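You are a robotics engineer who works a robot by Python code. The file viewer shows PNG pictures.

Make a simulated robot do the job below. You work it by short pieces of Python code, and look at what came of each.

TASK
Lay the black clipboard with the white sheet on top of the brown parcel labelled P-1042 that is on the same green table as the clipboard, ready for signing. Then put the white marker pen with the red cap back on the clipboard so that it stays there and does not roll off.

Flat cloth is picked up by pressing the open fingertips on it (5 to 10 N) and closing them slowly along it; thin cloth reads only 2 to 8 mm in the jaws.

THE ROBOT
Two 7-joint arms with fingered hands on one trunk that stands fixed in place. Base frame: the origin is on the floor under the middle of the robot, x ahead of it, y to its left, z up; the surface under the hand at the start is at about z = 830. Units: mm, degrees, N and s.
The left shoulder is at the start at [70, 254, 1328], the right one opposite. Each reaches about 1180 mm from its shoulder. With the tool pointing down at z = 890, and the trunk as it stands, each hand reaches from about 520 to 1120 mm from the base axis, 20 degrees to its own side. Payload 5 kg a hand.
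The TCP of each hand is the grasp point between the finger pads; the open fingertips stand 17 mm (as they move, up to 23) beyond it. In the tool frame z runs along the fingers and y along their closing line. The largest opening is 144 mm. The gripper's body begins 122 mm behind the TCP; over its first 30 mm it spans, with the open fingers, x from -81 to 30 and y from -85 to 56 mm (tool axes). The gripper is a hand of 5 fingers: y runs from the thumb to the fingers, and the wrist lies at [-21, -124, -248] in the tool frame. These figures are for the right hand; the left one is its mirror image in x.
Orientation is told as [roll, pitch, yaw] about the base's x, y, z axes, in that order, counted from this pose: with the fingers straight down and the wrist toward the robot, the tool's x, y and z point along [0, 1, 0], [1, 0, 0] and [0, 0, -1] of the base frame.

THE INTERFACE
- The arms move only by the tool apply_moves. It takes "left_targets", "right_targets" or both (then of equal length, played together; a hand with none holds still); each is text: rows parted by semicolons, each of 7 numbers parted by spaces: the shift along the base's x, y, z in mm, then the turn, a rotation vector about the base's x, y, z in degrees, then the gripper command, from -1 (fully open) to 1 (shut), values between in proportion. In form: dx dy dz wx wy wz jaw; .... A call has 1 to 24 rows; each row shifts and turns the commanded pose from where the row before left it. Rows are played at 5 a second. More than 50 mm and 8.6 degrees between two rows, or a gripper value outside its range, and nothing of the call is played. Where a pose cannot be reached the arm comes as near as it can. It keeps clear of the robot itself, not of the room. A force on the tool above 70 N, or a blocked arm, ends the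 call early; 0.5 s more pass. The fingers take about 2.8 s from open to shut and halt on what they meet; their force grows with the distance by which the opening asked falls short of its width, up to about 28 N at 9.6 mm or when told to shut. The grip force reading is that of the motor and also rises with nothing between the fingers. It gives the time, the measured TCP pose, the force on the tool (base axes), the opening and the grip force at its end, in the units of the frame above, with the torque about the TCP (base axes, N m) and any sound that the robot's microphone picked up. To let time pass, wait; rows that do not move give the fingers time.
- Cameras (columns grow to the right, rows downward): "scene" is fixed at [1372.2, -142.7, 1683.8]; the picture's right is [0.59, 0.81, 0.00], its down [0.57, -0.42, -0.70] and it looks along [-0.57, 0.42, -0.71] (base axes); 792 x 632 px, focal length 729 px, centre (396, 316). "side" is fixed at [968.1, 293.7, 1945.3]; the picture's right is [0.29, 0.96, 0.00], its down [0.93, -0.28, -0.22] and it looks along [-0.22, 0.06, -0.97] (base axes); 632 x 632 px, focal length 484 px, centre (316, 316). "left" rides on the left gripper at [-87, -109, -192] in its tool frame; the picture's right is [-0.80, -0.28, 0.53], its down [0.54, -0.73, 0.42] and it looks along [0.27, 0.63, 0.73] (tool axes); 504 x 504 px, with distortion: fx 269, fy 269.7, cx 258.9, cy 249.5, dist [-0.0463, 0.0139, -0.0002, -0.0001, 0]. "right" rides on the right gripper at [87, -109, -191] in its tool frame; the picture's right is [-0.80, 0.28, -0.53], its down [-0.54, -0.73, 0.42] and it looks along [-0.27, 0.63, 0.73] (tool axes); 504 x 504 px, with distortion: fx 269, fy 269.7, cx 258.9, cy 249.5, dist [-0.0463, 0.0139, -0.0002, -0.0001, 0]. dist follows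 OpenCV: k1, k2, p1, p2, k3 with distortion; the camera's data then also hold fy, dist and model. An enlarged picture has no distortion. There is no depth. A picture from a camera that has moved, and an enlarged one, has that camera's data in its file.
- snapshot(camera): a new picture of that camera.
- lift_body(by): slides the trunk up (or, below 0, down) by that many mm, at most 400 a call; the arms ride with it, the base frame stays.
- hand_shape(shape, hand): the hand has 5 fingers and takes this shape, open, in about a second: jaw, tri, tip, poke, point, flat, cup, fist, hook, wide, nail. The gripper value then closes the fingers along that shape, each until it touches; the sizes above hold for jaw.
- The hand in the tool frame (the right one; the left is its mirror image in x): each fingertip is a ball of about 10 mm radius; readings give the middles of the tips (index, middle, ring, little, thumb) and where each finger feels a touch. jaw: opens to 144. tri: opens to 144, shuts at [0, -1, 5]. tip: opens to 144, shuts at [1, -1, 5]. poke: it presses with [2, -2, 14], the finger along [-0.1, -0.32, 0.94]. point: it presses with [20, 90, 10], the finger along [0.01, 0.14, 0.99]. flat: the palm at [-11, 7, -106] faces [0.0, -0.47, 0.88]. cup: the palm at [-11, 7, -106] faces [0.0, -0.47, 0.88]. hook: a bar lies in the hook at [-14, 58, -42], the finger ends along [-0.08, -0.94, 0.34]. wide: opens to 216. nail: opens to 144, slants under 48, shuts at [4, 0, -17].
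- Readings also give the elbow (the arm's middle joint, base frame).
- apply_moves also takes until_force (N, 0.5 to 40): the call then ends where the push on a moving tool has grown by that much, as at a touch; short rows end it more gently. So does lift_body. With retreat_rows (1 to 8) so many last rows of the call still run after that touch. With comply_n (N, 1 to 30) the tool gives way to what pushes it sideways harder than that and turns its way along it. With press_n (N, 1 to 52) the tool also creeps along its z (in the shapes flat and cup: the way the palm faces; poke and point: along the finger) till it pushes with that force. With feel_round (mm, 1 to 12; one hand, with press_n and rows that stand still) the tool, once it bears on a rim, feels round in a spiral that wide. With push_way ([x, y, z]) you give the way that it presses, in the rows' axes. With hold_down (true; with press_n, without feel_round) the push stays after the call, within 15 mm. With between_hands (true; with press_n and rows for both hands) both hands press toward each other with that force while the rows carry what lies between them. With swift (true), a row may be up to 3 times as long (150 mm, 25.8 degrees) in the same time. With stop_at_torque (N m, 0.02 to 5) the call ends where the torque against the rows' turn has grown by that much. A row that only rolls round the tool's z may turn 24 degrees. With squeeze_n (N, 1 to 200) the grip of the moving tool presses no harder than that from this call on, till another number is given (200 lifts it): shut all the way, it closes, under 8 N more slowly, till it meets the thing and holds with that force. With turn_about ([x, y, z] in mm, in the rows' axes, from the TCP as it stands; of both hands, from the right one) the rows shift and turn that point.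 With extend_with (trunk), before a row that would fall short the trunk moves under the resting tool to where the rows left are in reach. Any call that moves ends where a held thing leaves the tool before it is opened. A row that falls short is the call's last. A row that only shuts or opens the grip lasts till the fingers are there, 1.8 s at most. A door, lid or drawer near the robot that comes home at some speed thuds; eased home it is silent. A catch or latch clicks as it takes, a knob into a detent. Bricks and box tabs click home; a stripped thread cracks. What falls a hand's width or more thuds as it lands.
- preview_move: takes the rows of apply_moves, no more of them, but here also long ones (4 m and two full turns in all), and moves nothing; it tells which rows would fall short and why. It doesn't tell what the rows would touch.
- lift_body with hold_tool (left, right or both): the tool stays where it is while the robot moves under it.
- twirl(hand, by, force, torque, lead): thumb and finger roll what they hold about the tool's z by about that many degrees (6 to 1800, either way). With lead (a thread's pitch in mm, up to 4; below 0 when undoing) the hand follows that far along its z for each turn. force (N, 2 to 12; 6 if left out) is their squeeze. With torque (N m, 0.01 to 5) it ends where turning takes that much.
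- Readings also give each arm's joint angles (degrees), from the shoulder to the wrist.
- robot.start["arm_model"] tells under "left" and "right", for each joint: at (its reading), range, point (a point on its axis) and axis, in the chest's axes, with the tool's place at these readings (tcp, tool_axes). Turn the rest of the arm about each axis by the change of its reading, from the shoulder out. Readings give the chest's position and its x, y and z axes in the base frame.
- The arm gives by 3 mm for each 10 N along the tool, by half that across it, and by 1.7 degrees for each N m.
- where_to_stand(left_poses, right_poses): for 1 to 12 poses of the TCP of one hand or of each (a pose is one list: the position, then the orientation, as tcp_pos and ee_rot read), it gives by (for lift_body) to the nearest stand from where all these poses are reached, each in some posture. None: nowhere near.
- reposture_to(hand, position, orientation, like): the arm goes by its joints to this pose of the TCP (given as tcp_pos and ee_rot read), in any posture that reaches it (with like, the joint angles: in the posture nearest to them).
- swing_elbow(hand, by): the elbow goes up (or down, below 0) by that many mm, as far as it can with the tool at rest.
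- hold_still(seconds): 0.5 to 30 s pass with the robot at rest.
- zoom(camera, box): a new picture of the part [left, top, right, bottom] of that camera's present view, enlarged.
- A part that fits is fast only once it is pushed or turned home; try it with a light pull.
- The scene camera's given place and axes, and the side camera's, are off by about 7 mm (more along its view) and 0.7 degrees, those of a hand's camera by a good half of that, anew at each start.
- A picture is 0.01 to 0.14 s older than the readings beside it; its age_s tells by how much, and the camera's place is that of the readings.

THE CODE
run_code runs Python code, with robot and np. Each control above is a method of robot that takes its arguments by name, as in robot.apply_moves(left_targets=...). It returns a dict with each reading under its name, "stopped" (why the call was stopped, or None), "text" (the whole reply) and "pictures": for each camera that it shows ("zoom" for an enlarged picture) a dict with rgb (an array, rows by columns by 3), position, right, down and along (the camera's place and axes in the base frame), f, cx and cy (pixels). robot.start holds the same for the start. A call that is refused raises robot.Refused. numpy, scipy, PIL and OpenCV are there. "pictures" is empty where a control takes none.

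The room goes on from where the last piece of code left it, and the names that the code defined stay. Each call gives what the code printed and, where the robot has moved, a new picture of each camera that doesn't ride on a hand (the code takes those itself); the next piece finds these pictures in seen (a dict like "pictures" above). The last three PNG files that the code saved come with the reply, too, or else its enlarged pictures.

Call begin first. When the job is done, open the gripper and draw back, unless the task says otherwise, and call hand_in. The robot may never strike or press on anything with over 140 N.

Request:
begin()

```text
The code runs in /workdir/runs/start0.
clock: 0.0
left_tcp_pos: [543.0, 587.0, 1116.9]
left_ee_rot: [0.0, 0.1, -0.1]
left_contact_force: [0.6, -0.3, -0.4]
left_ft_torque: [-0.02, -0.03, 0.02]
left_opening: 143.5
left_finger_force: 0.1
left_shape: jaw
left_fingertips: [[-9.4, 80.3, 4.9], [15.4, 82.7, 6.0], [39.2, 83.0, -0.4], [60.5, 80.7, -25.8], [-0.7, -82.7, 3.2]]
left_joint angles: [-3.9, 57.5, 35.8, 122.9, 64.5, -94.9, 11.2]
left_elbow: [80.3, 658.8, 1091.8]
right_tcp_pos: [750.3, -74.5, 1135.2]
right_ee_rot: [-0.2, 0.1, 0.1]
right_contact_force: [0.8, 0.0, 0.1]
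right_ft_torque: [-0.01, 0.01, 0.02]
right_opening: 143.6
right_finger_force: 0.0
right_shape: jaw
right_fingertips: [[8.7, 80.3, 4.8], [-15.5, 82.1, 6.1], [-39.6, 83.1, 0.0], [-61.2, 79.5, -25.0], [-0.1, -83.1, 3.3]]
right_joint angles: [58.3, 20.7, -41.5, 109.9, 31.2, -110.1, 48.5]
right_elbow: [465.6, -398.2, 1116.0]
trunk travel left (down, up): [-425.0, 515.0]
chest position: [5.9, 2.6, 1327.2]
chest axes: [[1.0, -0.0002, -0.0047], [0.0002, 1.0, -0.0021], [0.0047, 0.0021, 1.0]]
at 0 s; pictures: scene, side
```

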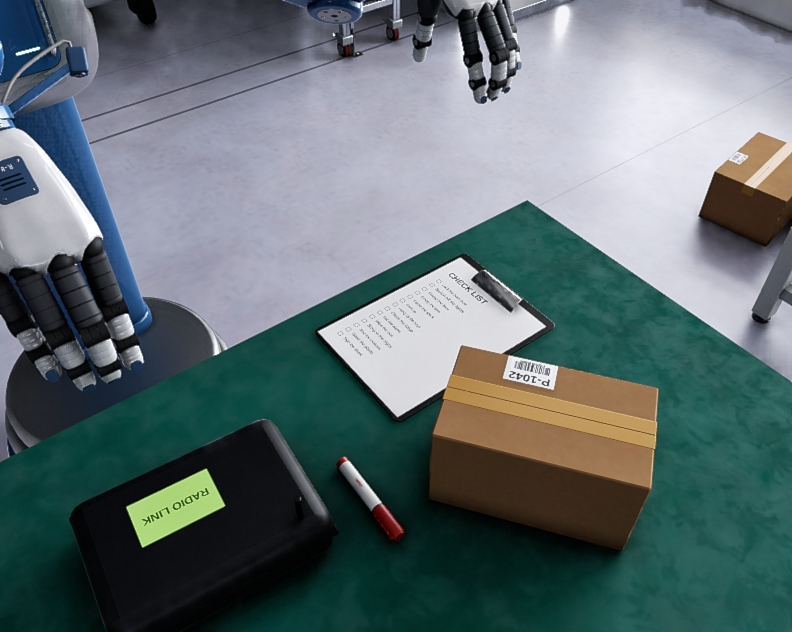

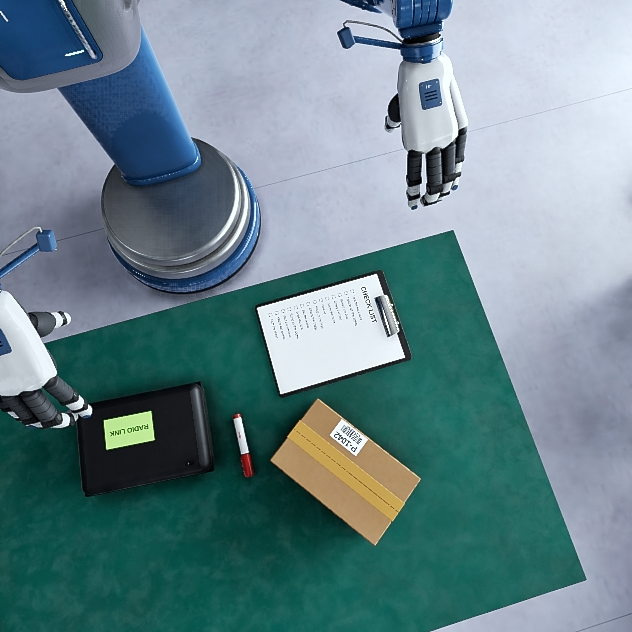

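```python
import numpy as np
from PIL import Image
print(robot.start.keys())
print(robot.start['text'] if 'text' in robot.start else '')
print(robot.start['arm_model'])
for k,v in robot.start['pictures'].items():
    print(k,{a:b for a,b in v.items() if a!='rgb'})
z1=robot.zoom(camera='side',box=[240,250,430,440])
z2=robot.zoom(camera='scene',box=[300,230,580,450])
z3=robot.zoom(camera='side',box=[210,380,430,560])
print({a:b for a,b in z1['pictures']['zoom'].items() if a!='rgb'}, z1['pictures']['zoom']['rgb'].shape)
```

```text
dict_keys(['stopped', 'text', 'clock', 'left_tcp_pos', 'left_ee_rot', 'left_contact_force', 'left_ft_torque', 'left_opening', 'left_finger_force', 'left_shape', 'left_fingertips', 'left_joint angles', 'left_elbow', 'right_tcp_pos', 'right_ee_rot', 'right_contact_force', 'right_ft_torque', 'right_opening', 'right_finger_force', 'right_shape', 'right_fingertips', 'right_joint angles', 'right_elbow', 'trunk travel left (down, up)', 'chest position', 'chest axes', 'pictures', 'arm_model'])
clock: 0.0
left_tcp_pos: [543.0, 587.0, 1116.9]
left_ee_rot: [0.0, 0.1, -0.1]
left_contact_force: [0.6, -0.3, -0.4]
left_ft_torque: [-0.02, -0.03, 0.02]
left_opening: 143.5
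left_finger_force: 0.1
left_shape: jaw
left_fingertips: [[-9.4, 80.3, 4.9], [15.4, 82.7, 6.0], [39.2, 83.0, -0.4], [60.5, 80.7, -25.8], [-0.7, -82.7, 3.2]]
left_joint angles: [-3.9, 57.5, 35.8, 122.9, 64.5, -94.9, 11.2]
left_elbow: [80.3, 658.8, 1091.8]
right_tcp_pos: [750.3, -74.5, 1135.2]
right_ee_rot: [-0.2, 0.1, 0.1]
right_contact_force: [0.8, 0.0, 0.1]
right_ft_torque: [-0.01, 0.01, 0.02]
right_opening: 143.6
right_finger_force: 0.0
right_shape: jaw
right_fingertips: [[8.7, 80.3, 4.8], [-15.5, 82.1, 6.1], [-39.6, 83.1, 0.0], [-61.2, 79.5, -25.0], [-0.1, -83.1, 3.3]]
right_joint angles: [58.3, 20.7, -41.5, 109.9, 31.2, -110.1, 48.5]
right_elbow: [465.6, -398.2, 1116.0]
trunk travel left (down, up): [-425.0, 515.0]
chest position: [5.9, 2.6, 1327.2]
chest axes: [[1.0, -0.0002, -0.0047], [0.0002, 1.0, -0.0021], [0.0047, 0.0021, 1.0]]
{'left': {'at': [-3.91, 57.48, 35.82, 122.94, 64.53, -94.88, 11.21], 'range': [[-66.0, 170.0], [-23.0, 147.0], [-147.0, 147.0], [2.0, 144.0], [-164.0, 164.0], [-115.0, 115.0], [-172.0, 172.0]], 'point': [[63.8, 168.9, 1.1], [63.8, 250.9, 1.3], [59.0, 369.5, -73.8], [77.4, 657.1, -233.5], [192.5, 660.9, -149.4], [405.2, 603.4, 44.9], [438.7, 603.5, 1.3]], 'axis': [[0.0, -1.0, -0.0021], [0.998, 0.0001, -0.0635], [0.0341, -0.8443, 0.5347], [0.5406, -0.4344, -0.7204], [-0.724, 0.1959, -0.6614], [-0.1543, -0.9805, -0.1215], [-0.6083, -0.0027, 0.7937]], 'slides': [False, False, False, False, False, False, False], 'tcp': [531.5, 582.9, -202.3], 'tool_axes': [[0.0, 1.0, 0.0033], [1.0, 0.0, 0.0082], [0.0082, 0.0033, -1.0]]}, 'right': {'at': [58.28, 20.72, -41.46, 109.9, 31.17, -110.14, 48.53], 'range': [[-66.0, 170.0], [-23.0, 147.0], [-147.0, 147.0], [2.0, 144.0], [-164.0, 164.0], [-115.0, 115.0], [-172.0, 172.0]], 'point': [[63.8, -174.5, 0.4], [63.8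, -256.5, 0.2], [175.8, -306.0, -68.4], [458.0, -399.9, -210.3], [530.7, -307.2, -129.9], [614.2, -101.2, 62.1], [647.6, -101.0, 18.5]], 'axis': [[0.0, -1.0, -0.0021], [-0.5218, 0.0018, -0.8531], [0.7979, -0.3528, -0.4888], [0.1193, -0.7024, 0.7017], [0.2841, 0.7014, 0.6537], [0.5945, -0.6638, 0.4538], [0.6084, 0.0023, -0.7936]], 'slides': [False, False, False, False, False, False, False], 'tcp': [740.5, -79.1, -185.0], 'tool_axes': [[0.0003, 1.0, 0.0031], [1.0, -0.0003, 0.0082], [0.0082, 0.0031, -1.0]]}}
scene {'position': array([1372.2, -142.7, 1683.8]), 'right': array([0.5922, 0.8058, 0.    ]), 'down': array([ 0.5732, -0.4212, -0.7028]), 'along': array([-0.5663,  0.4162, -0.7114]), 'f': 728.9, 'cx': 396.0, 'cy': 316.0, 'age_s': 0.037}
right {'position': array([ 643.7,   14.2, 1325.7]), 'right': array([ 0.2831, -0.7963,  0.5346]), 'down': array([-0.726 , -0.5422, -0.423 ]), 'along': array([ 0.6267, -0.2684, -0.7316]), 'f': 269.0, 'cx': 258.9, 'cy': 249.5, 'fy': 269.7, 'dist': array([-0.0463,  0.0139, -0.0002, -0.0001,  0.    ]), 'model': 'radial', 'age_s': 0.045}
left {'position': array([ 433.3,  502.9, 1307.2]), 'right': array([-0.2843, -0.7965, -0.5337]), 'down': array([-0.7256,  0.5425, -0.4234]), 'along': array([ 0.6268,  0.2668, -0.7321]), 'f': 269.0, 'cx': 258.9, 'cy': 249.5, 'fy': 269.7, 'dist': array([-0.0463,  0.0139, -0.0002, -0.0001,  0.    ]), 'model': 'radial', 'age_s': 0.04}
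side {'position': array([ 968.1,  293.7, 1945.3]), 'right': array([0.287 , 0.9579, 0.    ]), 'down': array([ 0.9334, -0.2797, -0.2249]), 'along': array([-0.2155,  0.0646, -0.9744]), 'f': 484.0, 'cx': 316.0, 'cy': 316.0, 'age_s': 0.033}
{'position': array([ 968.1,  293.7, 1945.3]), 'right': array([0.287 , 0.9579, 0.    ]), 'down': array([ 0.9334, -0.2797, -0.2249]), 'along': array([-0.2155,  0.0646, -0.9744]), 'f': 1610.0, 'cx': 252.8, 'cy': 219.5, 'age_s': 0.033} (632, 632, 3)
at 0 s; pictures: 002_zoom.png, 003_zoom.png, 004_zoom.png
```

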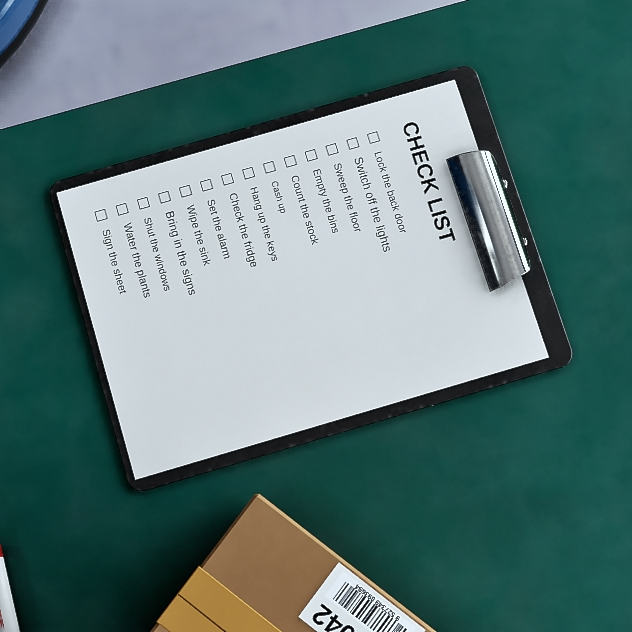

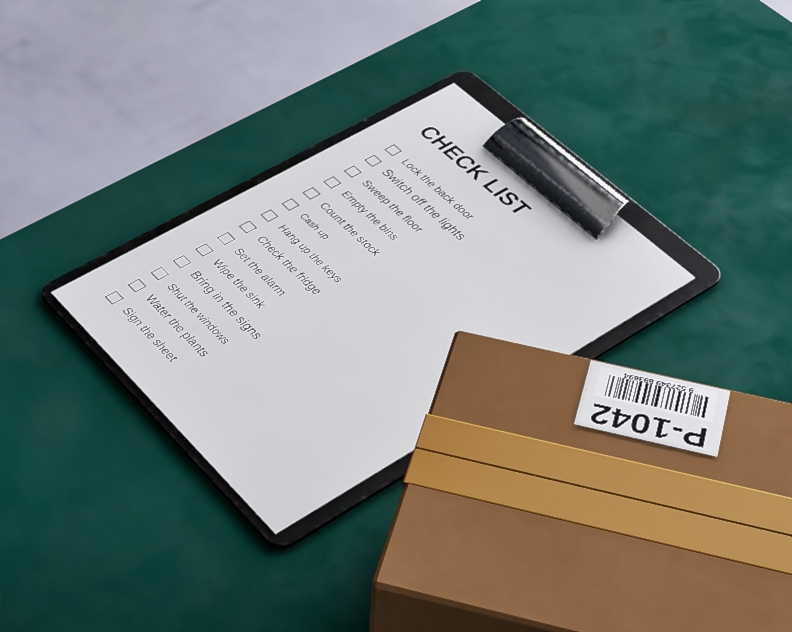

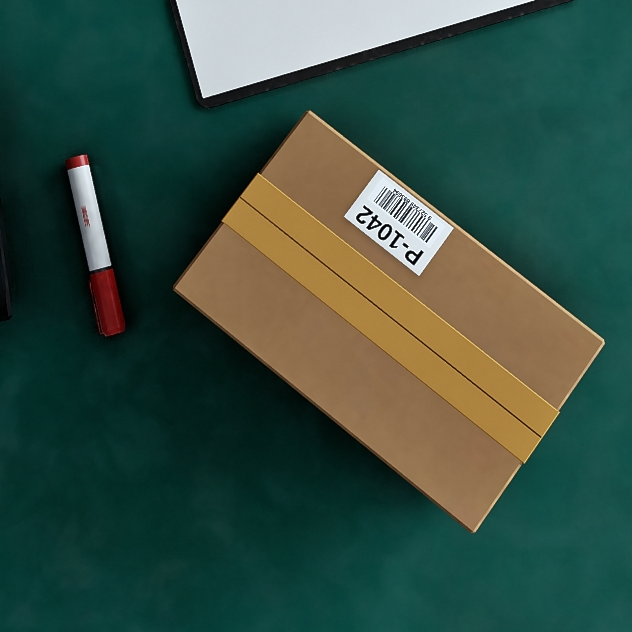

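```python
import cv2
def ray(c,u,v):
    if 'dist' in c and c.get('dist') is not None:
        K=np.array([[c['f'],0,c['cx']],[0,c.get('fy',c['f']),c['cy']],[0,0,1]])
        p=cv2.undistortPoints(np.array([[[u,v]]],float),K,np.array(c['dist']))[0,0]
        x,y=p
    else:
        x=(u-c['cx'])/c['f']; y=(v-c['cy'])/c['f']
    d=np.array(c['along'])+x*np.array(c['right'])+y*np.array(c['down'])
    return np.array(c['position'],float),d/np.linalg.norm(d)
def onz(c,u,v,z):
    o,d=ray(c,u,v); return o+d*(z-o[2])/d[2]
def tri(*obs):
    A=np.zeros((3,3));b=np.zeros(3);R=[]
    for c,u,v in obs:
        o,d=ray(c,u,v);M=np.eye(3)-np.outer(d,d);A+=M;b+=M@o;R.append((o,M))
    p=np.linalg.solve(A,b)
    return p.round(1),[round(float(np.linalg.norm(M@(p-o))),1) for o,M in R]
def proj(c,p):
    q=np.array(p,float)-c['position']; z=q@c['along']
    x=q@c['right']/z;y=q@c['down']/z
    if c.get('dist') is not None:
        k1,k2,p1,p2,k3=c['dist'];r2=x*x+y*y;s=1+k1*r2+k2*r2*r2
        x,y=x*s,y*s
    return np.array([c['cx']+c['f']*x,c['cy']+c.get('fy',c['f'])*y])
np.set_printoptions(suppress=True,precision=1,linewidth=150)
Z1=z1['pictures']['zoom'];Z2=z2['pictures']['zoom'];Z3=z3['pictures']['zoom']
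S=robot.start['pictures']['scene'];D=robot.start['pictures']['side']
print('sheet')
for a,b in [((57,192),(51,293)),((455,80),(454,83)),((548,357),(695,278)),((135,479),(274,533))]:
    print(tri((Z1,*a),(Z2,*b)), onz(Z1,*a,834),onz(Z2,*b,834))
print('board')
for a,b in [((48,183),(39,293)),((474,63),(465,68)),((575,364),(725,276)),((132,493),(277,551))]:
    print(tri((Z1,*a),(Z2,*b)), onz(Z1,*a,834),onz(Z2,*b,834))
print('clip')
for a,b in [((446,157),(483,145)),((490,292),(597,239)),((479,151),(518,118)),((525,273),(628,204))]:
    print(tri((Z1,*a),(Z2,*b)))
print('parcel')
for a,b in [((309,110),(461,346)),((605,341),(659,388)),((474,533),(650,488)),((173,289),(432,434))]:
    print(tri((Z3,*a),(S,*b)))
print('table corner',tri((D,454,230),(S,527,200)))
for p in [(454,230),(585,580),(50,341),(200,299),(430,631)]: print(onz(D,*p,830))
for p in [(527,200),(0,461),(227,349),(791,382)]: print(onz(S,*p,830))
print('pen',tri((Z3,77,156),(S,341,459)),tri((Z3,113,334),(S,399,538)))
print('radio',[onz(D,*p,880) for p in [(200,381),(214,470),(85,496),(77,403)]])
```

```text
sheet
(array([659.7, 234.9, 838.4]), [6.7, 6.7]) [663.1 239.8 834. ] [650.5 232.5 834. ]
(array([662.9, 528.7, 846.9]), [8.0, 8.0]) [665.1 537.1 834. ] [646.1 533.4 834. ]
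(array([871.6, 528.1, 848.7]), [6.4, 6.4]) [875.1 535.7 834. ] [858.3 535.2 834. ]
(array([870.4, 234.5, 842.7]), [5.6, 5.6]) [873.5 238.1 834. ] [861.  234.6 834. ]
board
(array([650.8, 231. , 833.5]), [5.8, 5.8]) [654.9 235.3 834. ] [646.5 227.  834. ]
(array([653.6, 546.2, 843.8]), [8.4, 8.4]) [656.8 554.3 834. ] [639.  548.4 834. ]
(array([880.8, 543.7, 848.4]), [7.2, 7.2]) [885.1 552.  834. ] [867.3 550.1 834. ]
(array([878.7, 230. , 840.4]), [5.4, 5.4]) [882.  233.6 834. ] [870.9 229.2 834. ]
clip
(array([716. , 505.5, 846.8]), [6.9, 6.9])
(array([817.3, 504. , 850. ]), [6.7, 6.7])
(array([722.1, 526. , 862.1]), [6.7, 6.7])
(array([813.3, 529.5, 860.1]), [6.2, 6.2])
parcel
(array([910.7, 308.8, 979.9]), [5.8, 5.8])
(array([1111.1,  453.1,  988.1]), [3.9, 3.9])
(array([1196.9,  334.4,  988. ]), [4.1, 4.1])
(array([998.4, 189.4, 983.5]), [4.4, 4.4])
table corner (array([608.6, 742.6, 845.7]), [9.9, 9.9])
[610.6 756.1 830. ]
[1428.8  745.5  830. ]
[ 600.5 -245.   830. ]
[602.2 114.7 830. ]
[1425.4  401.4  830. ]
[587.4 751.7 830. ]
[ 595.8 -248.4  830. ]
[593.7  98.9 830. ]
[1159.1  754.8  830. ]
pen (array([886. , 129.4, 848.4]), [5.5, 5.5]) (array([1022.3,  123.5,  845.7]), [3.6, 3.6])
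radio [array([799.6,  78.9, 880. ]), array([989.5,  63.2, 880. ]), array([ 962.7, -206.3,  880. ]), array([ 769.2, -187.8,  880. ])]
at 0 s; pictures: none, as the robot has not moved
```

```python
from scipy.spatial.transform import Rotation as Rot
R0=np.array([[0,1,0],[1,0,0],[0,0,-1.]]).T
def Rof(e): return Rot.from_euler('xyz',e,degrees=True).as_matrix()@R0
def Eof(R):
    import warnings
    with warnings.catch_warnings():
        warnings.simplefilter('ignore')
        return Rot.from_matrix(R@R0.T).as_euler('xyz',degrees=True)
def rz(a): return Rot.from_euler('z',a,degrees=True).as_matrix()
def ry(a): return Rot.from_euler('y',a,degrees=True).as_matrix()
def rx(a): return Rot.from_euler('x',a,degrees=True).as_matrix()
PU=np.array([[0,-1,0],[0,0,-1],[1,0,0.]]).T
def palmup(yaw,up=0,roll=0): return rz(yaw)@ry(-up)@rx(roll)@PU
last=robot.start
def show(r,h='left',full=False):
    ks=['tcp_pos','ee_rot','contact_force','ft_torque','opening','finger_force','joint angles','elbow']
    print(r.get('clock'),'stopped:',r.get('stopped'))
    print('  '+'; '.join(f"{k} {r.get(h+'_'+k)}" for k in ks))
    for l in r['text'].split('\n'):
        if not (l.startswith('left_') or l.startswith('right_') or l.startswith('chest') or l.startswith('clock') or l.startswith('trunk')) or ('touch' in l and l.startswith(h)): print('  |',l)
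def save(c,name,scale=1):
    im=Image.fromarray(np.asarray(c['rgb']).astype('uint8'))
    if scale!=1: im=im.resize((int(im.width*scale),int(im.height*scale)),Image.LANCZOS)
    im.save(name)
def snap(cam,name=None,scale=1.5):
    c=robot.snapshot(camera=cam)['pictures'][cam]
    save(c,name or cam+'.png',scale); return c
def zoom(cam,box,name=None):
    c=robot.zoom(camera=cam,box=box)['pictures']['zoom']
    if name: save(c,name)
    return c
L0=snap('left');R0c=snap('right')
for yaw in [0,15,30,45]:
    p1=[560,390,835]+list(Eof(palmup(yaw,5)))
    p2=[1010,382,990]+list(Eof(palmup(yaw-54,5)))
    for P in ([p1],[p2],[p1,p2]):
        try: print(yaw,len(P),robot.where_to_stand(left_poses=[[float(x) for x in p] for p in P])['text'])
        except Exception as e: print(e)
```

```text
0 1 by: 0.0
0 1 by: -200.0
0 2 by: -100.0
15 1 by: 0.0
15 1 by: -200.0
15 2 by: -100.0
30 1 by: 0.0
30 1 by: -200.0
30 2 by: -100.0
45 1 by: 0.0
45 1 by: -100.0
45 2 by: -100.0
at 0 s; pictures: scene, side, left.png, right.png
```

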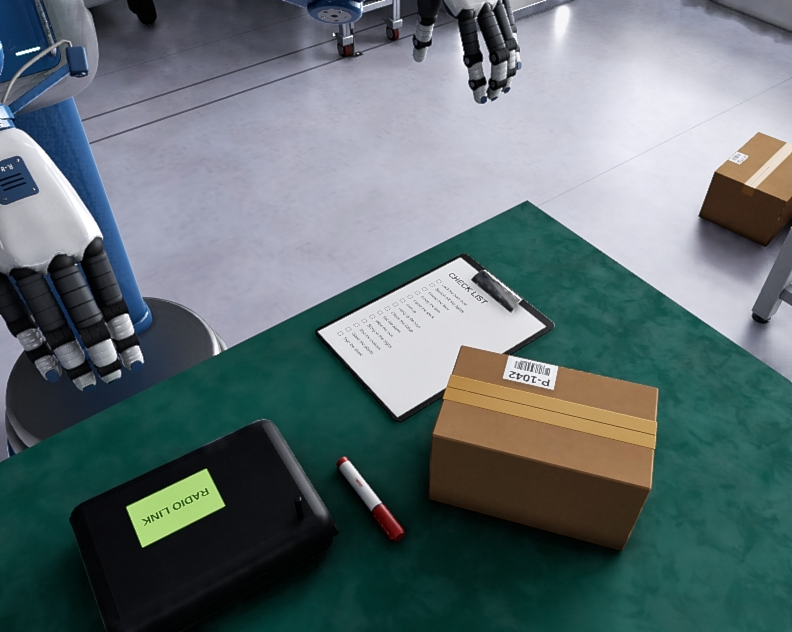

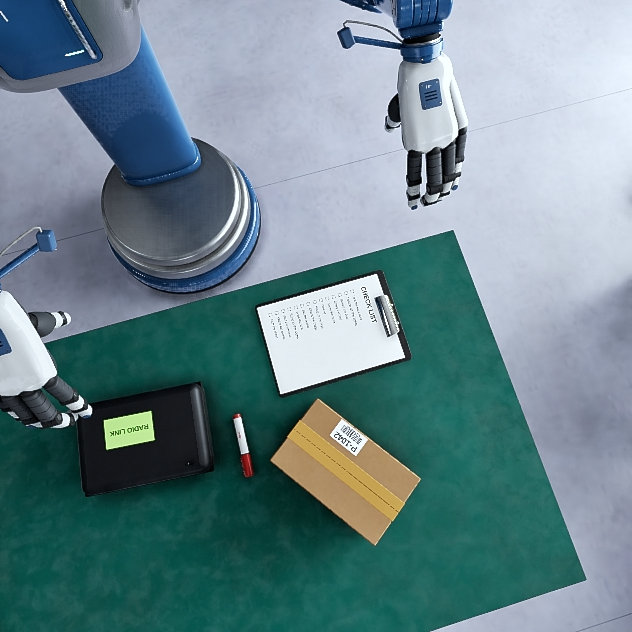

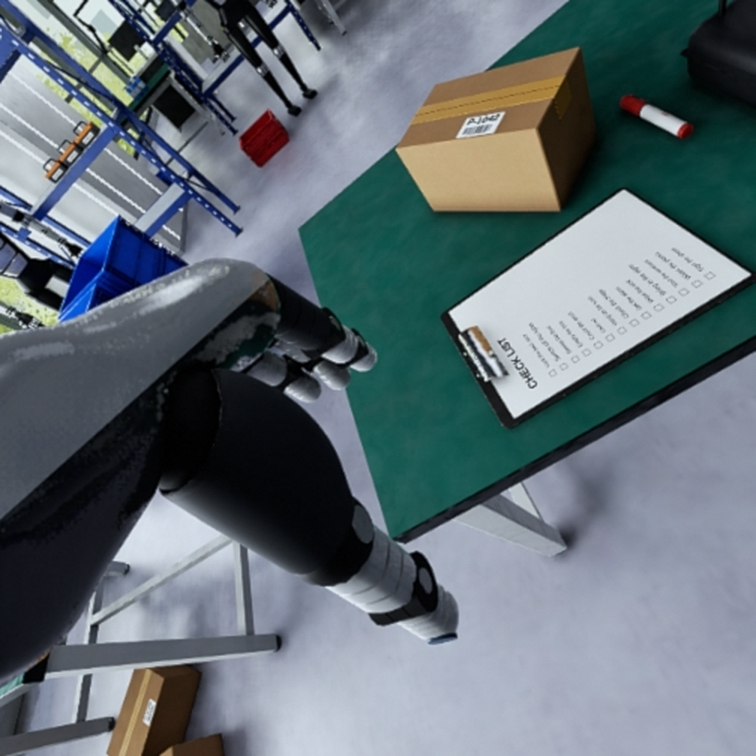

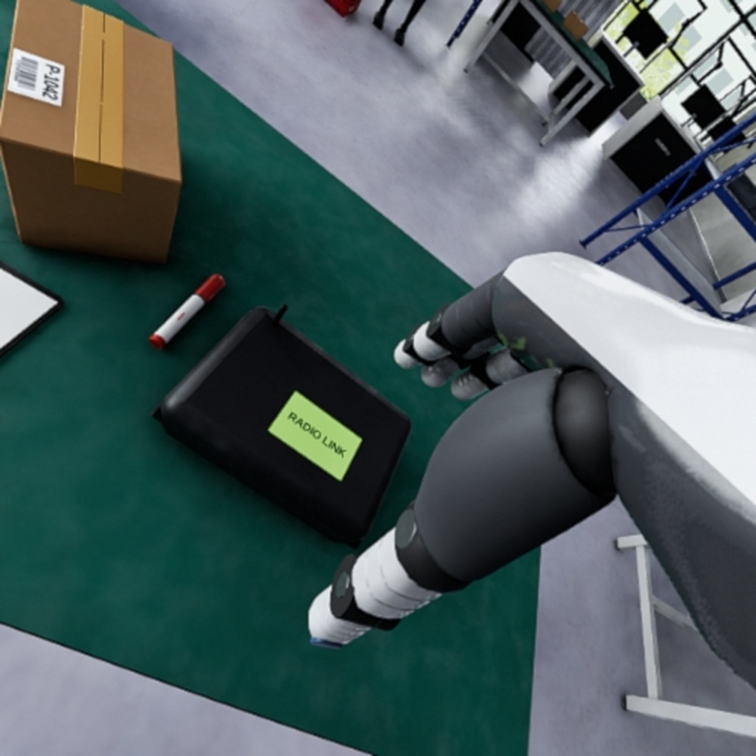

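```python
ZL1=zoom('left',[280,110,504,310],'a.png')
ZL2=zoom('left',[255,10,475,170],'b.png')
ZR1=zoom('right',[0,0,240,240],'c.png')
print(ZL1['rgb'].shape,ZL2['rgb'].shape,ZR1['rgb'].shape)
```

```text
(504, 504, 3) (504, 504, 3) (504, 504, 3)
at 0 s; pictures: a.png, b.png, c.png
```

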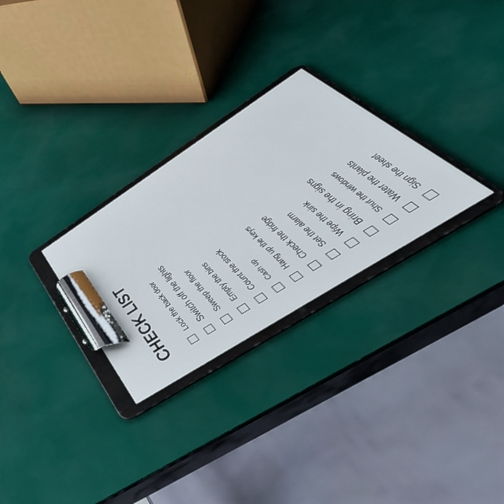

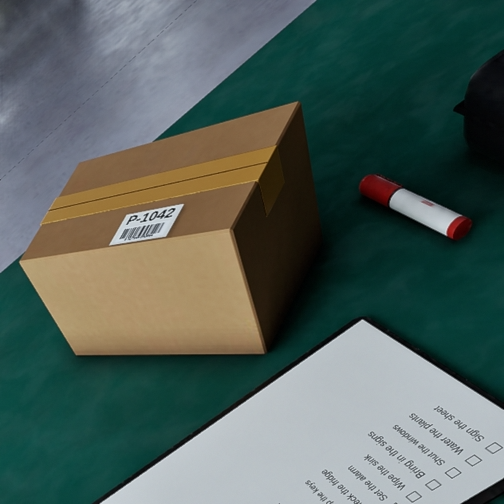

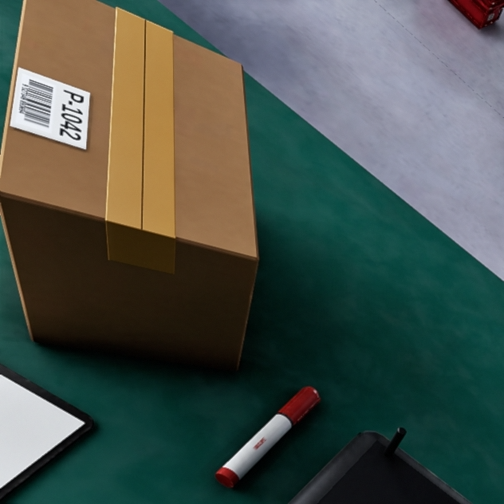

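```python
from scipy.optimize import least_squares
for c,n in [(Z1,'side'),(Z3,'side'),(D,'side'),(Z2,'scene'),(S,'scene'),(ZL1,'left'),(ZL2,'left'),(L0,'left'),(ZR1,'right'),(R0c,'right')]: c['name']=n
names=['scene','side','left','right']
def corr(c,par,name=None):
    n=name or c['name']; d=par[n]
    B=np.array([c['right'],c['down'],c['along']]).T
    B2=B@Rot.from_rotvec(d[3:],degrees=True).as_matrix()
    e=dict(c);e['position']=np.array(c['position'])+B@d[:3];e['right'],e['down'],e['along']=B2.T
    return e
obs={'s1':[(Z1,57,192),(Z2,51,293),(ZL1,494,193)],
's2':[(Z1,455,80),(Z2,454,83),(ZL1,135,404)],
's3':[(Z1,548,357),(Z2,695,278),(ZL1,41,251)],
's4':[(Z1,135,479),(Z2,274,533),(ZL1,301,68),(ZL2,362,320),(ZR1,86,423)],
'A':[(Z3,309,110),(S,461,346),(ZL2,233,231)],
'B':[(Z3,605,341),(S,659,388),(ZL2,20,261)],
'C':[(Z3,474,533),(S,650,488),(ZL2,79,163),(ZR1,241,64)],
'D':[(Z3,173,289),(S,432,434),(ZL2,299,101),(ZR1,259,259)],
'A0':[(ZL2,266,353),(ZR1,32,340)],
'D0':[(S,429,499),(ZR1,238,370)],
'T1':[(D,454,230),(S,527,200),(L0,397/1.5,539/1.5)],
'T2':[(D,585,580),(L0,298/1.5,229/1.5)],
'pen_a':[(Z3,77,157),(S,341,459),(ZL2,462,230),(ZR1,225,479)],
'pen_b':[(Z3,113,333),(S,398,536),(ZL2,364,184),(ZR1,312,393)]}
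keys=list(obs)
def unpack(x):
    return {n:x[6*i:6*i+6] for i,n in enumerate(names)},{k:x[24+3*i:27+3*i] for i,k in enumerate(keys)}
def res(x):
    par,P=unpack(x);r=[]
    for n in names:
        s=(5,5,8,.5,.5,.5) if n in('scene','side') else (3,3,3,.3,.3,.3)
        r+=list(par[n]/np.array(s))
    for k in keys:
        for c,u,v in obs[k]:
            r+=list((proj(corr(c,par),P[k])-[u,v])/(4 if k.startswith('pen') else 1.0))
    for g in (['s1','s2','s3','s4'],['A','B','C','D'],['A0','D0','T1','T2']):
        for k in g[1:]: r.append((P[k][2]-P[g[0]][2])/0.7)
    r.append((P['T1'][2]-830)/4)
    return np.array(r)
x0=np.concatenate([np.zeros(24)]+[tri(*obs[k])[0] for k in keys])
sol=least_squares(res,x0);PAR,P=unpack(sol.x)
print(sol.cost)
for n in names:print(n,PAR[n].round(2))
for k in keys:print(k,P[k])
print([np.linalg.norm(P[a]-P[b]).round(1) for a,b in [('s1','s2'),('s2','s3'),('A','B'),('B','C'),('C','D'),('D','A'),('pen_a','pen_b')]])
zt=P['T1'][2];zs=P['s1'][2]
print('board',[onz(corr(Z1,PAR),*a,zs) for a in [(48,183),(474,63),(575,364),(132,493)]])
print('edge',[onz(corr(D,PAR),*p,zt) for p in [(454,230),(50,341),(200,299)]],[onz(corr(ZL1,PAR),*p,zt) for p in [(100,503),(503,247)]])
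for a,b in [((446,157),(483,145)),((490,292),(597,239)),((479,151),(518,118)),((525,273),(628,204))]:
    print(tri((corr(Z1,PAR),*a),(corr(Z2,PAR),*b)))
```

```text
24.195530771808077
scene [ 6.3  4.9  1.1 -0.1  0.2  0.3]
side [-1.1  0.2 -0.   0.1 -0.1 -0.6]
left [ 0.8 -1.4 -4.   0.1  0.5  0.1]
right [-2.4  0.1  0.5 -0.4 -0.1  0. ]
s1 [661.4 236.7 832.8]
s2 [660.4 535.4 833. ]
s3 [871.  535.8 833. ]
s4 [872.1 237.3 833.1]
A [912.4 312.  973.3]
B [1113.6  459.4  973.7]
C [1201.2  340.1  973.7]
D [1001.2  192.4  973.5]
A0 [913.1 313.  830.3]
D0 [1002.2  192.4  830.4]
T1 [602.8 749.3 830.1]
T2 [1422.   750.6  830.3]
pen_a [888.9 130.9 838. ]
pen_b [1024.4  126.9  837.5]
[np.float64(298.7), np.float64(210.6), np.float64(249.4), np.float64(148.0), np.float64(248.7), np.float64(149.0), np.float64(135.5)]
board [array([653.1, 232.5, 832.8]), array([651.8, 552.1, 832.8]), array([880.5, 551.9, 832.8]), array([880.5, 233. , 832.8])]
edge [array([603.8, 753.4, 830.1]), array([ 603.9, -248.1,  830.1]), array([602. , 111.4, 830.1])] [array([601.5, 603.5, 830.1]), array([623.3, 261.7, 830.1])]
(array([714.2, 511.5, 833.4]), [0.8, 0.8])
(array([816.3, 510.6, 835.3]), [0.3, 0.3])
(array([720.1, 532.5, 848.3]), [1.0, 1.0])
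(array([812. , 536.7, 845.1]), [0.9, 0.9])
at 0 s; pictures: none, as the robot has not moved
```

```python
import time
JAW={'left':-1.0,'right':-1.0}
def pose(h): return np.array(last[h+'_tcp_pos'],float),Rof(last[h+'_ee_rot'])
def mkrows(h,p=None,R=None,jaw=None,step=35,astep=6,start=None,n=None):
    p0,Rc=start or pose(h)
    dp=np.zeros(3) if p is None else np.array(p,float)-p0
    w=np.zeros(3) if R is None else Rot.from_matrix(R@Rc.T).as_rotvec(degrees=True)
    n=n or max(1,int(np.ceil(np.linalg.norm(dp)/step)),int(np.ceil(np.linalg.norm(w)/astep)))
    j=JAW[h] if jaw is None else jaw
    return [list(dp/n)+list(w/n)+[j] for i in range(n)]
def txt(rows): return '; '.join(' '.join(f'{x:.3f}' for x in r) for r in rows)
def play(h,rows,quiet=False,**kw):
    global last
    for i in range(0,len(rows),24):
        r=robot.apply_moves(**{h+'_targets':txt(rows[i:i+24])},**kw); last=r
        JAW[h]=rows[min(i+23,len(rows)-1)][6]
        if r['stopped']: break
    if not quiet: show(r,h)
    return r
def go(h,p=None,R=None,jaw=None,step=35,astep=6,quiet=False,**kw): return play(h,mkrows(h,p,R,jaw,step,astep),quiet,**kw)
def rel(h,d,n=1,w=(0,0,0),jaw=None,quiet=False,**kw):
    j=JAW[h] if jaw is None else jaw
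    return play(h,[list(np.array(d,float)/n)+list(np.array(w,float)/n)+[j]]*n,quiet,**kw)
def prev(h,wps):
    st=pose(h);rows=[]
    for p,R in wps:
        rows+=mkrows(h,p,R,start=st,n=1); st=(np.array(p,float),R)
    print(robot.preview_move(**{h+'_targets':txt(rows)})['text'])
Rs=Rof([0,0,-90])
prev('left',[([780,405,1000],Rs),([785,405,848],Rs),([650,405,848],Rs),([650,405,950],Rs)])
Rs2=Rof([0,0,-60])
prev('left',[([780,405,1000],Rs2),([785,405,848],Rs2),([650,405,848],Rs2),([650,405,950],Rs2)])
```

```text
every row is in reach
left fingertips at the last pose, as now bent (base frame): [[639.0, 324.0, 947.0], [664.0, 323.0, 946.0], [687.0, 322.0, 952.0], [709.0, 325.0, 978.0], [647.0, 488.0, 948.0]]
every row is in reach
left fingertips at the last pose, as now bent (base frame): [[680.0, 330.0, 947.0], [703.0, 342.0, 946.0], [723.0, 352.0, 952.0], [740.0, 366.0, 978.0], [606.0, 476.0, 948.0]]
at 0 s; pictures: scene, side
```

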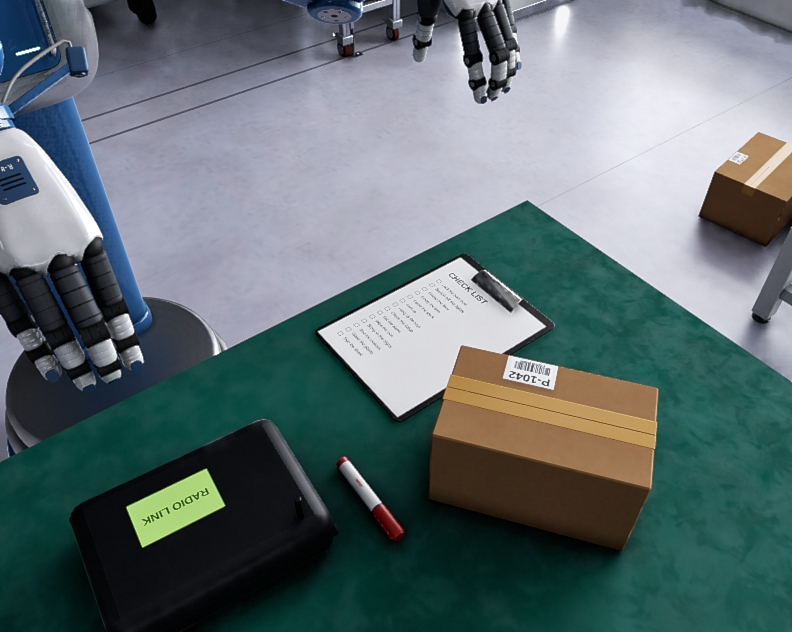

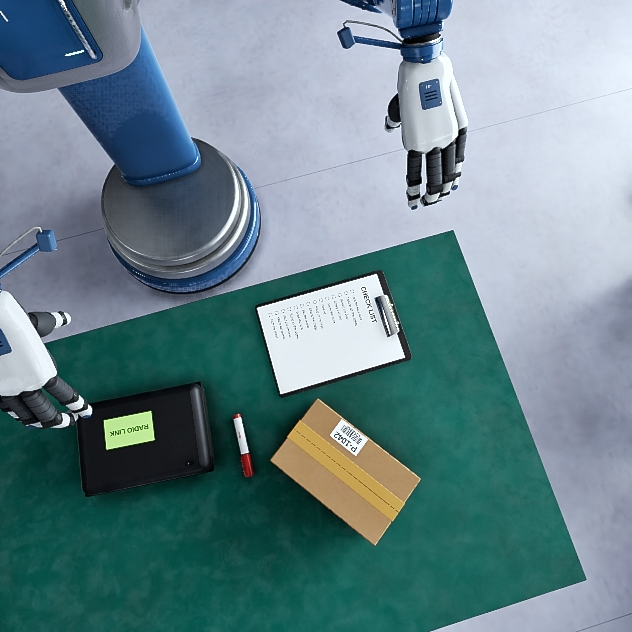

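```python
go('left',[740,420,1080],Rs)
go('left',[785,400,900],Rs,step=25)
print(last['left_fingertips'],last['chest position'])
L1=snap('left')
```

```text
4.3 stopped: None
  tcp_pos [739.1, 420.8, 1078.8]; ee_rot [0.1, -0.5, -89.8]; contact_force [-1.0, 0.0, 0.2]; ft_torque [0.01, -0.03, 0.01]; opening 143.6; finger_force 0.1; joint angles [54.6, 47.4, -27.5, 78.8, 94.9, -104.1, -66.0]; elbow [357.1, 587.1, 1159.6]
  | left joints allow a turn about the tool's z of: [110.0, -230.0]
6.5 stopped: None
  tcp_pos [783.1, 400.2, 900.7]; ee_rot [-0.1, 0.1, -89.9]; contact_force [0.6, 0.2, -0.3]; ft_torque [0.01, -0.01, 0.0]; opening 143.6; finger_force 0.1; joint angles [48.6, 40.3, -32.4, 66.1, 87.2, -93.6, -79.1]; elbow [367.8, 542.7, 1104.1]
  | left joints allow a turn about the tool's z of: [100.0, -160.0]
[[-9.4, 80.3, 4.9], [15.4, 82.7, 6.0], [39.2, 83.0, -0.4], [60.7, 79.6, -26.7], [-0.7, -82.7, 3.2]] [7.9, 1.8, 1325.3]
at 7 s; pictures: scene, side, left.png
```

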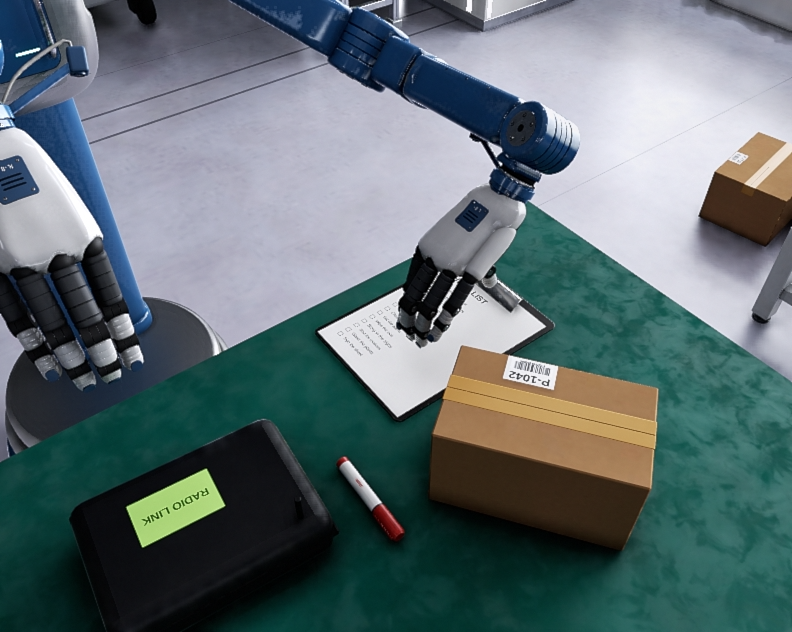

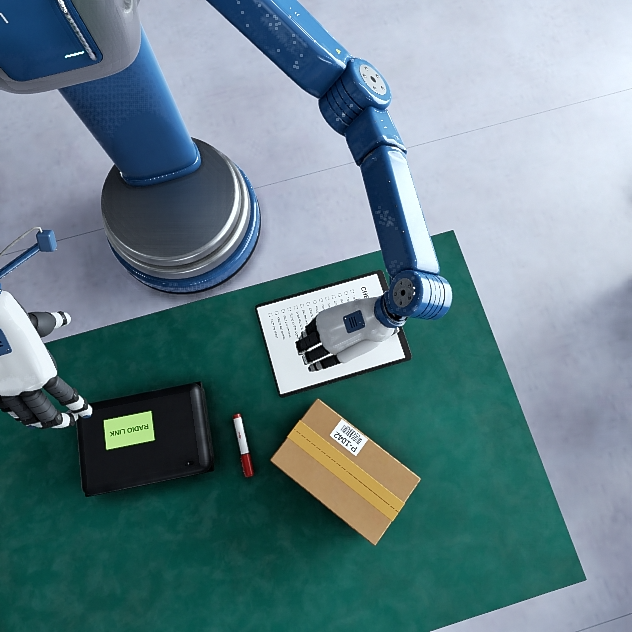

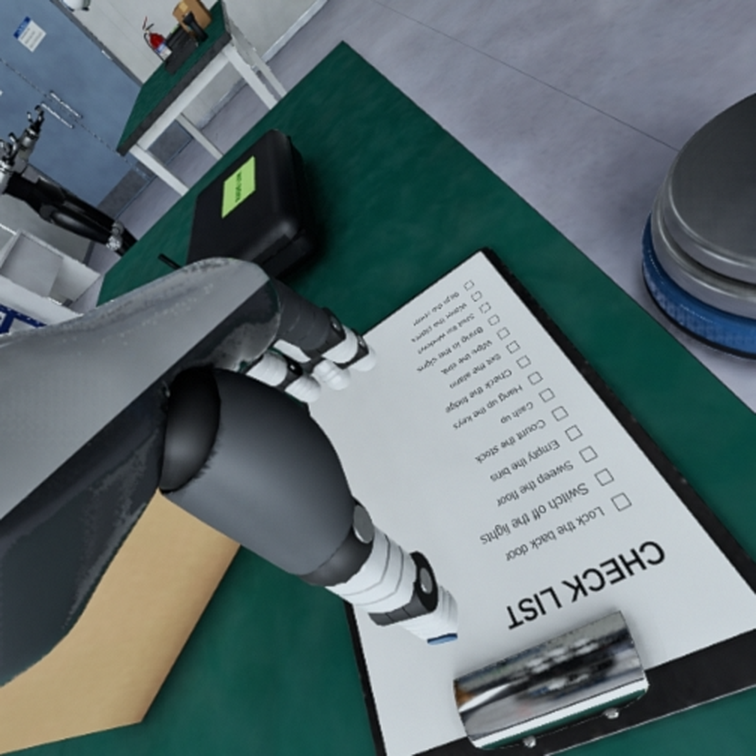

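```python
go('left',[788,396,862],rx(-0.9)@Rs,step=15)
r=rel('left',[0,0,-24],n=12,until_force=6)
print(r['text'])
```

```text
7.7 stopped: None
  tcp_pos [787.7, 395.1, 861.5]; ee_rot [-0.1, -0.6, -90.3]; contact_force [-0.6, 0.6, 0.3]; ft_torque [0.01, 0.02, 0.03]; opening 143.6; finger_force 0.1; joint angles [47.8, 38.3, -32.8, 61.9, 86.4, -91.8, -83.1]; elbow [371.4, 528.9, 1091.6]
  | left joints allow a turn about the tool's z of: [90.0, -170.0]
10.2 stopped: stopped in row 10 (left hand): the force on the tool changed by as much as was asked; the commanded pose now lies on the row's line, as far along as the tool got
  tcp_pos [787.8, 393.5, 849.1]; ee_rot [0.0, -1.1, -90.3]; contact_force [0.0, -0.3, 2.2]; ft_torque [-0.05, -0.03, -0.02]; opening 143.6; finger_force 0.0; joint angles [47.2, 37.8, -32.5, 60.5, 86.4, -91.1, -84.6]; elbow [372.2, 523.1, 1087.8]
  | left_touch: [-, [10.9, 84.3, 17.3], -, -, [-0.2, -84.1, 12.6]]
  | left joints allow a turn about the tool's z of: [90.0, -290.0]
  | stopped in row 10 (left hand): the force on the tool changed by as much as was asked; the commanded pose now lies on the row's line, as far along as the tool got
clock: 10.2
left_tcp_pos: [787.8, 393.5, 849.1]
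left_ee_rot: [0.0, -1.1, -90.3]
left_contact_force: [0.0, -0.3, 2.2]
left_ft_torque: [-0.05, -0.03, -0.02]
left_opening: 143.6
left_finger_force: 0.0
left_shape: jaw
left_fingertips: [[-9.4, 80.3, 4.9], [15.8, 81.5, 5.7], [39.2, 83.0, -0.4], [60.7, 79.6, -26.7], [-0.7, -82.7, 3.2]]
left_touch: [-, [10.9, 84.3, 17.3], -, -, [-0.2, -84.1, 12.6]]
left_joint angles: [47.2, 37.8, -32.5, 60.5, 86.4, -91.1, -84.6]
left_elbow: [372.2, 523.1, 1087.8]
right_tcp_pos: [750.5, -74.6, 1135.2]
right_ee_rot: [-0.2, 0.1, 0.1]
right_contact_force: [-0.4, 0.6, 0.5]
right_ft_torque: [0.03, -0.02, 0.01]
right_opening: 143.6
right_finger_force: 0.0
right_shape: jaw
right_fingertips: [[8.7, 80.3, 4.8], [-15.5, 82.1, 6.1], [-39.6, 83.1, 0.0], [-61.2, 79.5, -25.0], [-0.1, -83.1, 3.3]]
right_joint angles: [58.4, 20.6, -41.5, 110.1, 31.2, -110.5, 48.6]
right_elbow: [464.3, -397.4, 1115.0]
left joints allow a turn about the tool's z of: [90.0, -290.0]
trunk travel left (down, up): [-424.0, 516.0]
chest position: [7.9, 1.6, 1325.3]
chest axes: [[1.0, -0.0001, -0.0061], [0.0001, 1.0, -0.0013], [0.0061, 0.0013, 1.0]]
stopped in row 10 (left hand): the force on the tool changed by as much as was asked; the commanded pose now lies on the row's line, as far along as the tool got
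at 10 s; pictures: scene, side
```

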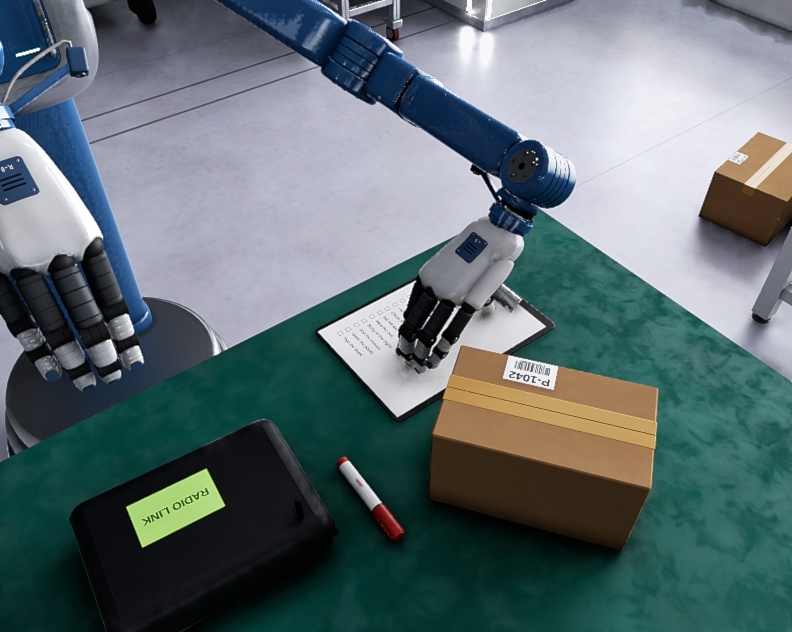

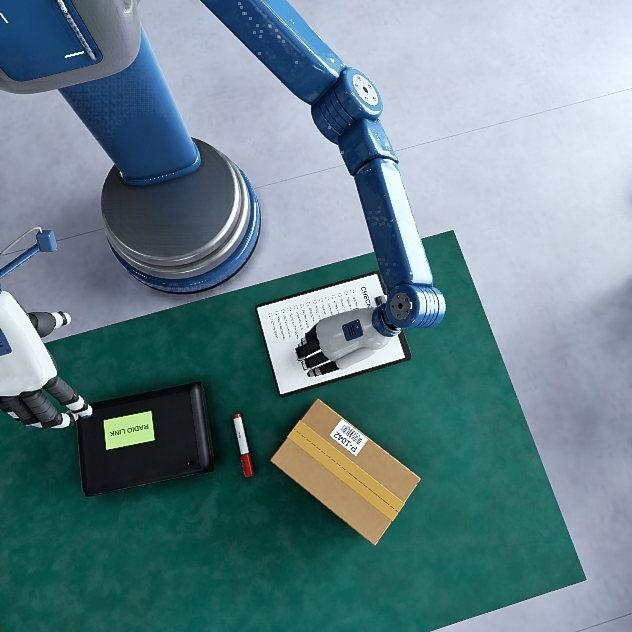

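```python
r=play('left',[[0,0,0,0,0,0,-1]]*3+[[-4,0,0,0,0,0,-1]]*12,press_n=8)
Za=zoom('side',[220,220,430,430],'a.png')
```

```text
13.7 stopped: None
  tcp_pos [741.1, 394.3, 849.1]; ee_rot [0.2, -1.1, -90.3]; contact_force [2.4, -0.5, 7.5]; ft_torque [-0.14, -0.06, 0.04]; opening 135.3; finger_force 0.0; joint angles [40.2, 42.5, -30.0, 72.0, 88.3, -89.7, -80.2]; elbow [323.8, 559.5, 1074.0]
  | left_touch: [-, [10.4, 85.6, 16.6], -, -, [-2.4, -78.7, 13.4]]
  | left joints allow a turn about the tool's z of: [100.0, -170.0]
at 14 s; pictures: scene, side, a.png
```

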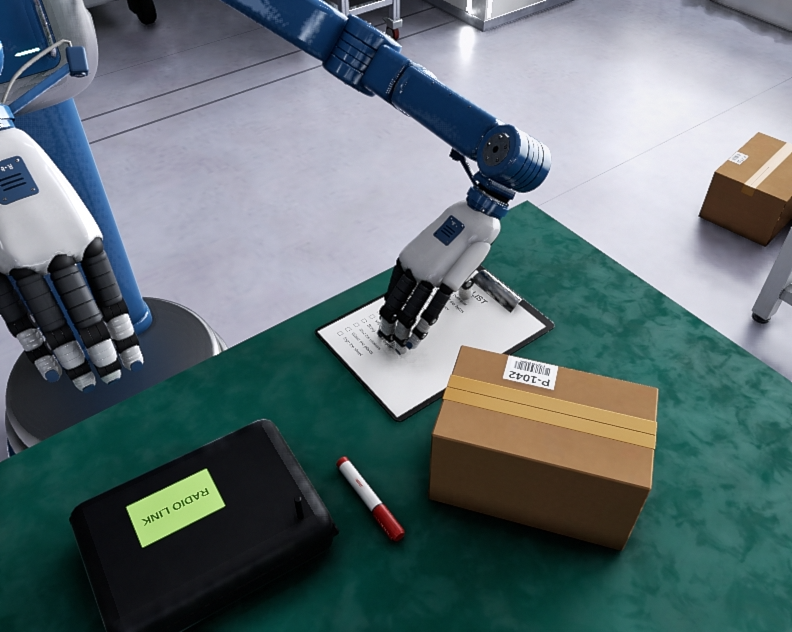

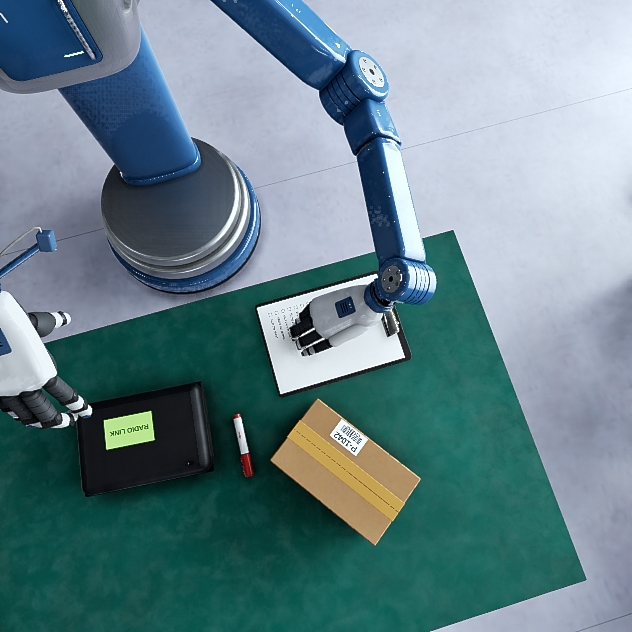

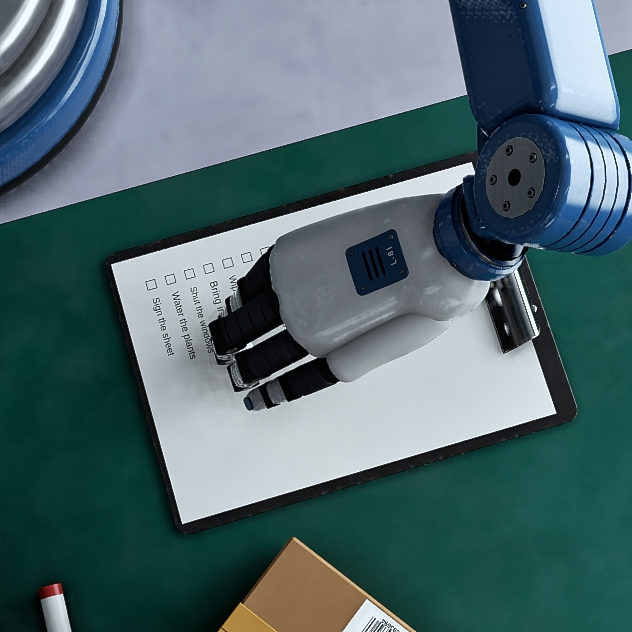

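```python
rel('left',[0,0,30],n=4,quiet=True)
go('left',[700,400,1000],Rs,quiet=True)
go('left',[660,390,980],Rof([0,-5,0]))
r=robot.hand_shape(shape='flat',hand='left');last=r
print(r['text'])
L2=snap('left')
```

```text
21.9 stopped: None
  tcp_pos [660.5, 388.9, 980.1]; ee_rot [-0.8, -5.2, 0.6]; contact_force [0.8, 0.1, -0.7]; ft_torque [0.03, -0.02, -0.02]; opening 139.9; finger_force 0.0; joint angles [13.9, 56.5, -12.3, 125.5, 39.1, -76.7, 37.4]; elbow [169.0, 639.0, 1077.0]
  | left joints allow a turn about the tool's z of: [220.0, -50.0]
clock: 22.8
left_tcp_pos: [660.5, 389.1, 980.3]
left_ee_rot: [-0.7, -5.2, 0.5]
left_contact_force: [0.7, 0.6, 0.4]
left_ft_torque: [-0.02, -0.03, 0.0]
left_opening: 0.0
left_finger_force: 0.1
left_shape: flat
left_fingertips: [[-15.9, 131.6, -28.6], [15.3, 148.6, -25.0], [45.1, 131.8, -25.8], [76.2, 100.8, -43.1], [-66.1, 74.4, -63.4]]
left_joint angles: [14.0, 56.5, -12.4, 125.4, 39.2, -76.8, 37.2]
left_elbow: [169.0, 639.0, 1077.0]
right_tcp_pos: [750.6, -74.5, 1135.2]
right_ee_rot: [-0.2, 0.1, 0.1]
right_contact_force: [-0.4, 0.4, -0.3]
right_ft_torque: [0.01, 0.02, -0.07]
right_opening: 143.6
right_finger_force: 0.0
right_shape: jaw
right_fingertips: [[8.7, 80.3, 4.8], [-15.5, 82.1, 6.1], [-39.6, 83.1, 0.0], [-61.2, 79.5, -25.0], [-0.1, -83.1, 3.3]]
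right_joint angles: [58.4, 20.6, -41.5, 109.9, 31.2, -110.4, 48.5]
right_elbow: [465.0, -398.2, 1114.1]
trunk travel left (down, up): [-424.0, 516.0]
chest position: [6.6, 1.6, 1325.5]
chest axes: [[1.0, 0.0, -0.0052], [0.0, 1.0, -0.0015], [0.0052, 0.0015, 1.0]]
at 23 s; pictures: scene, side, left.png
```

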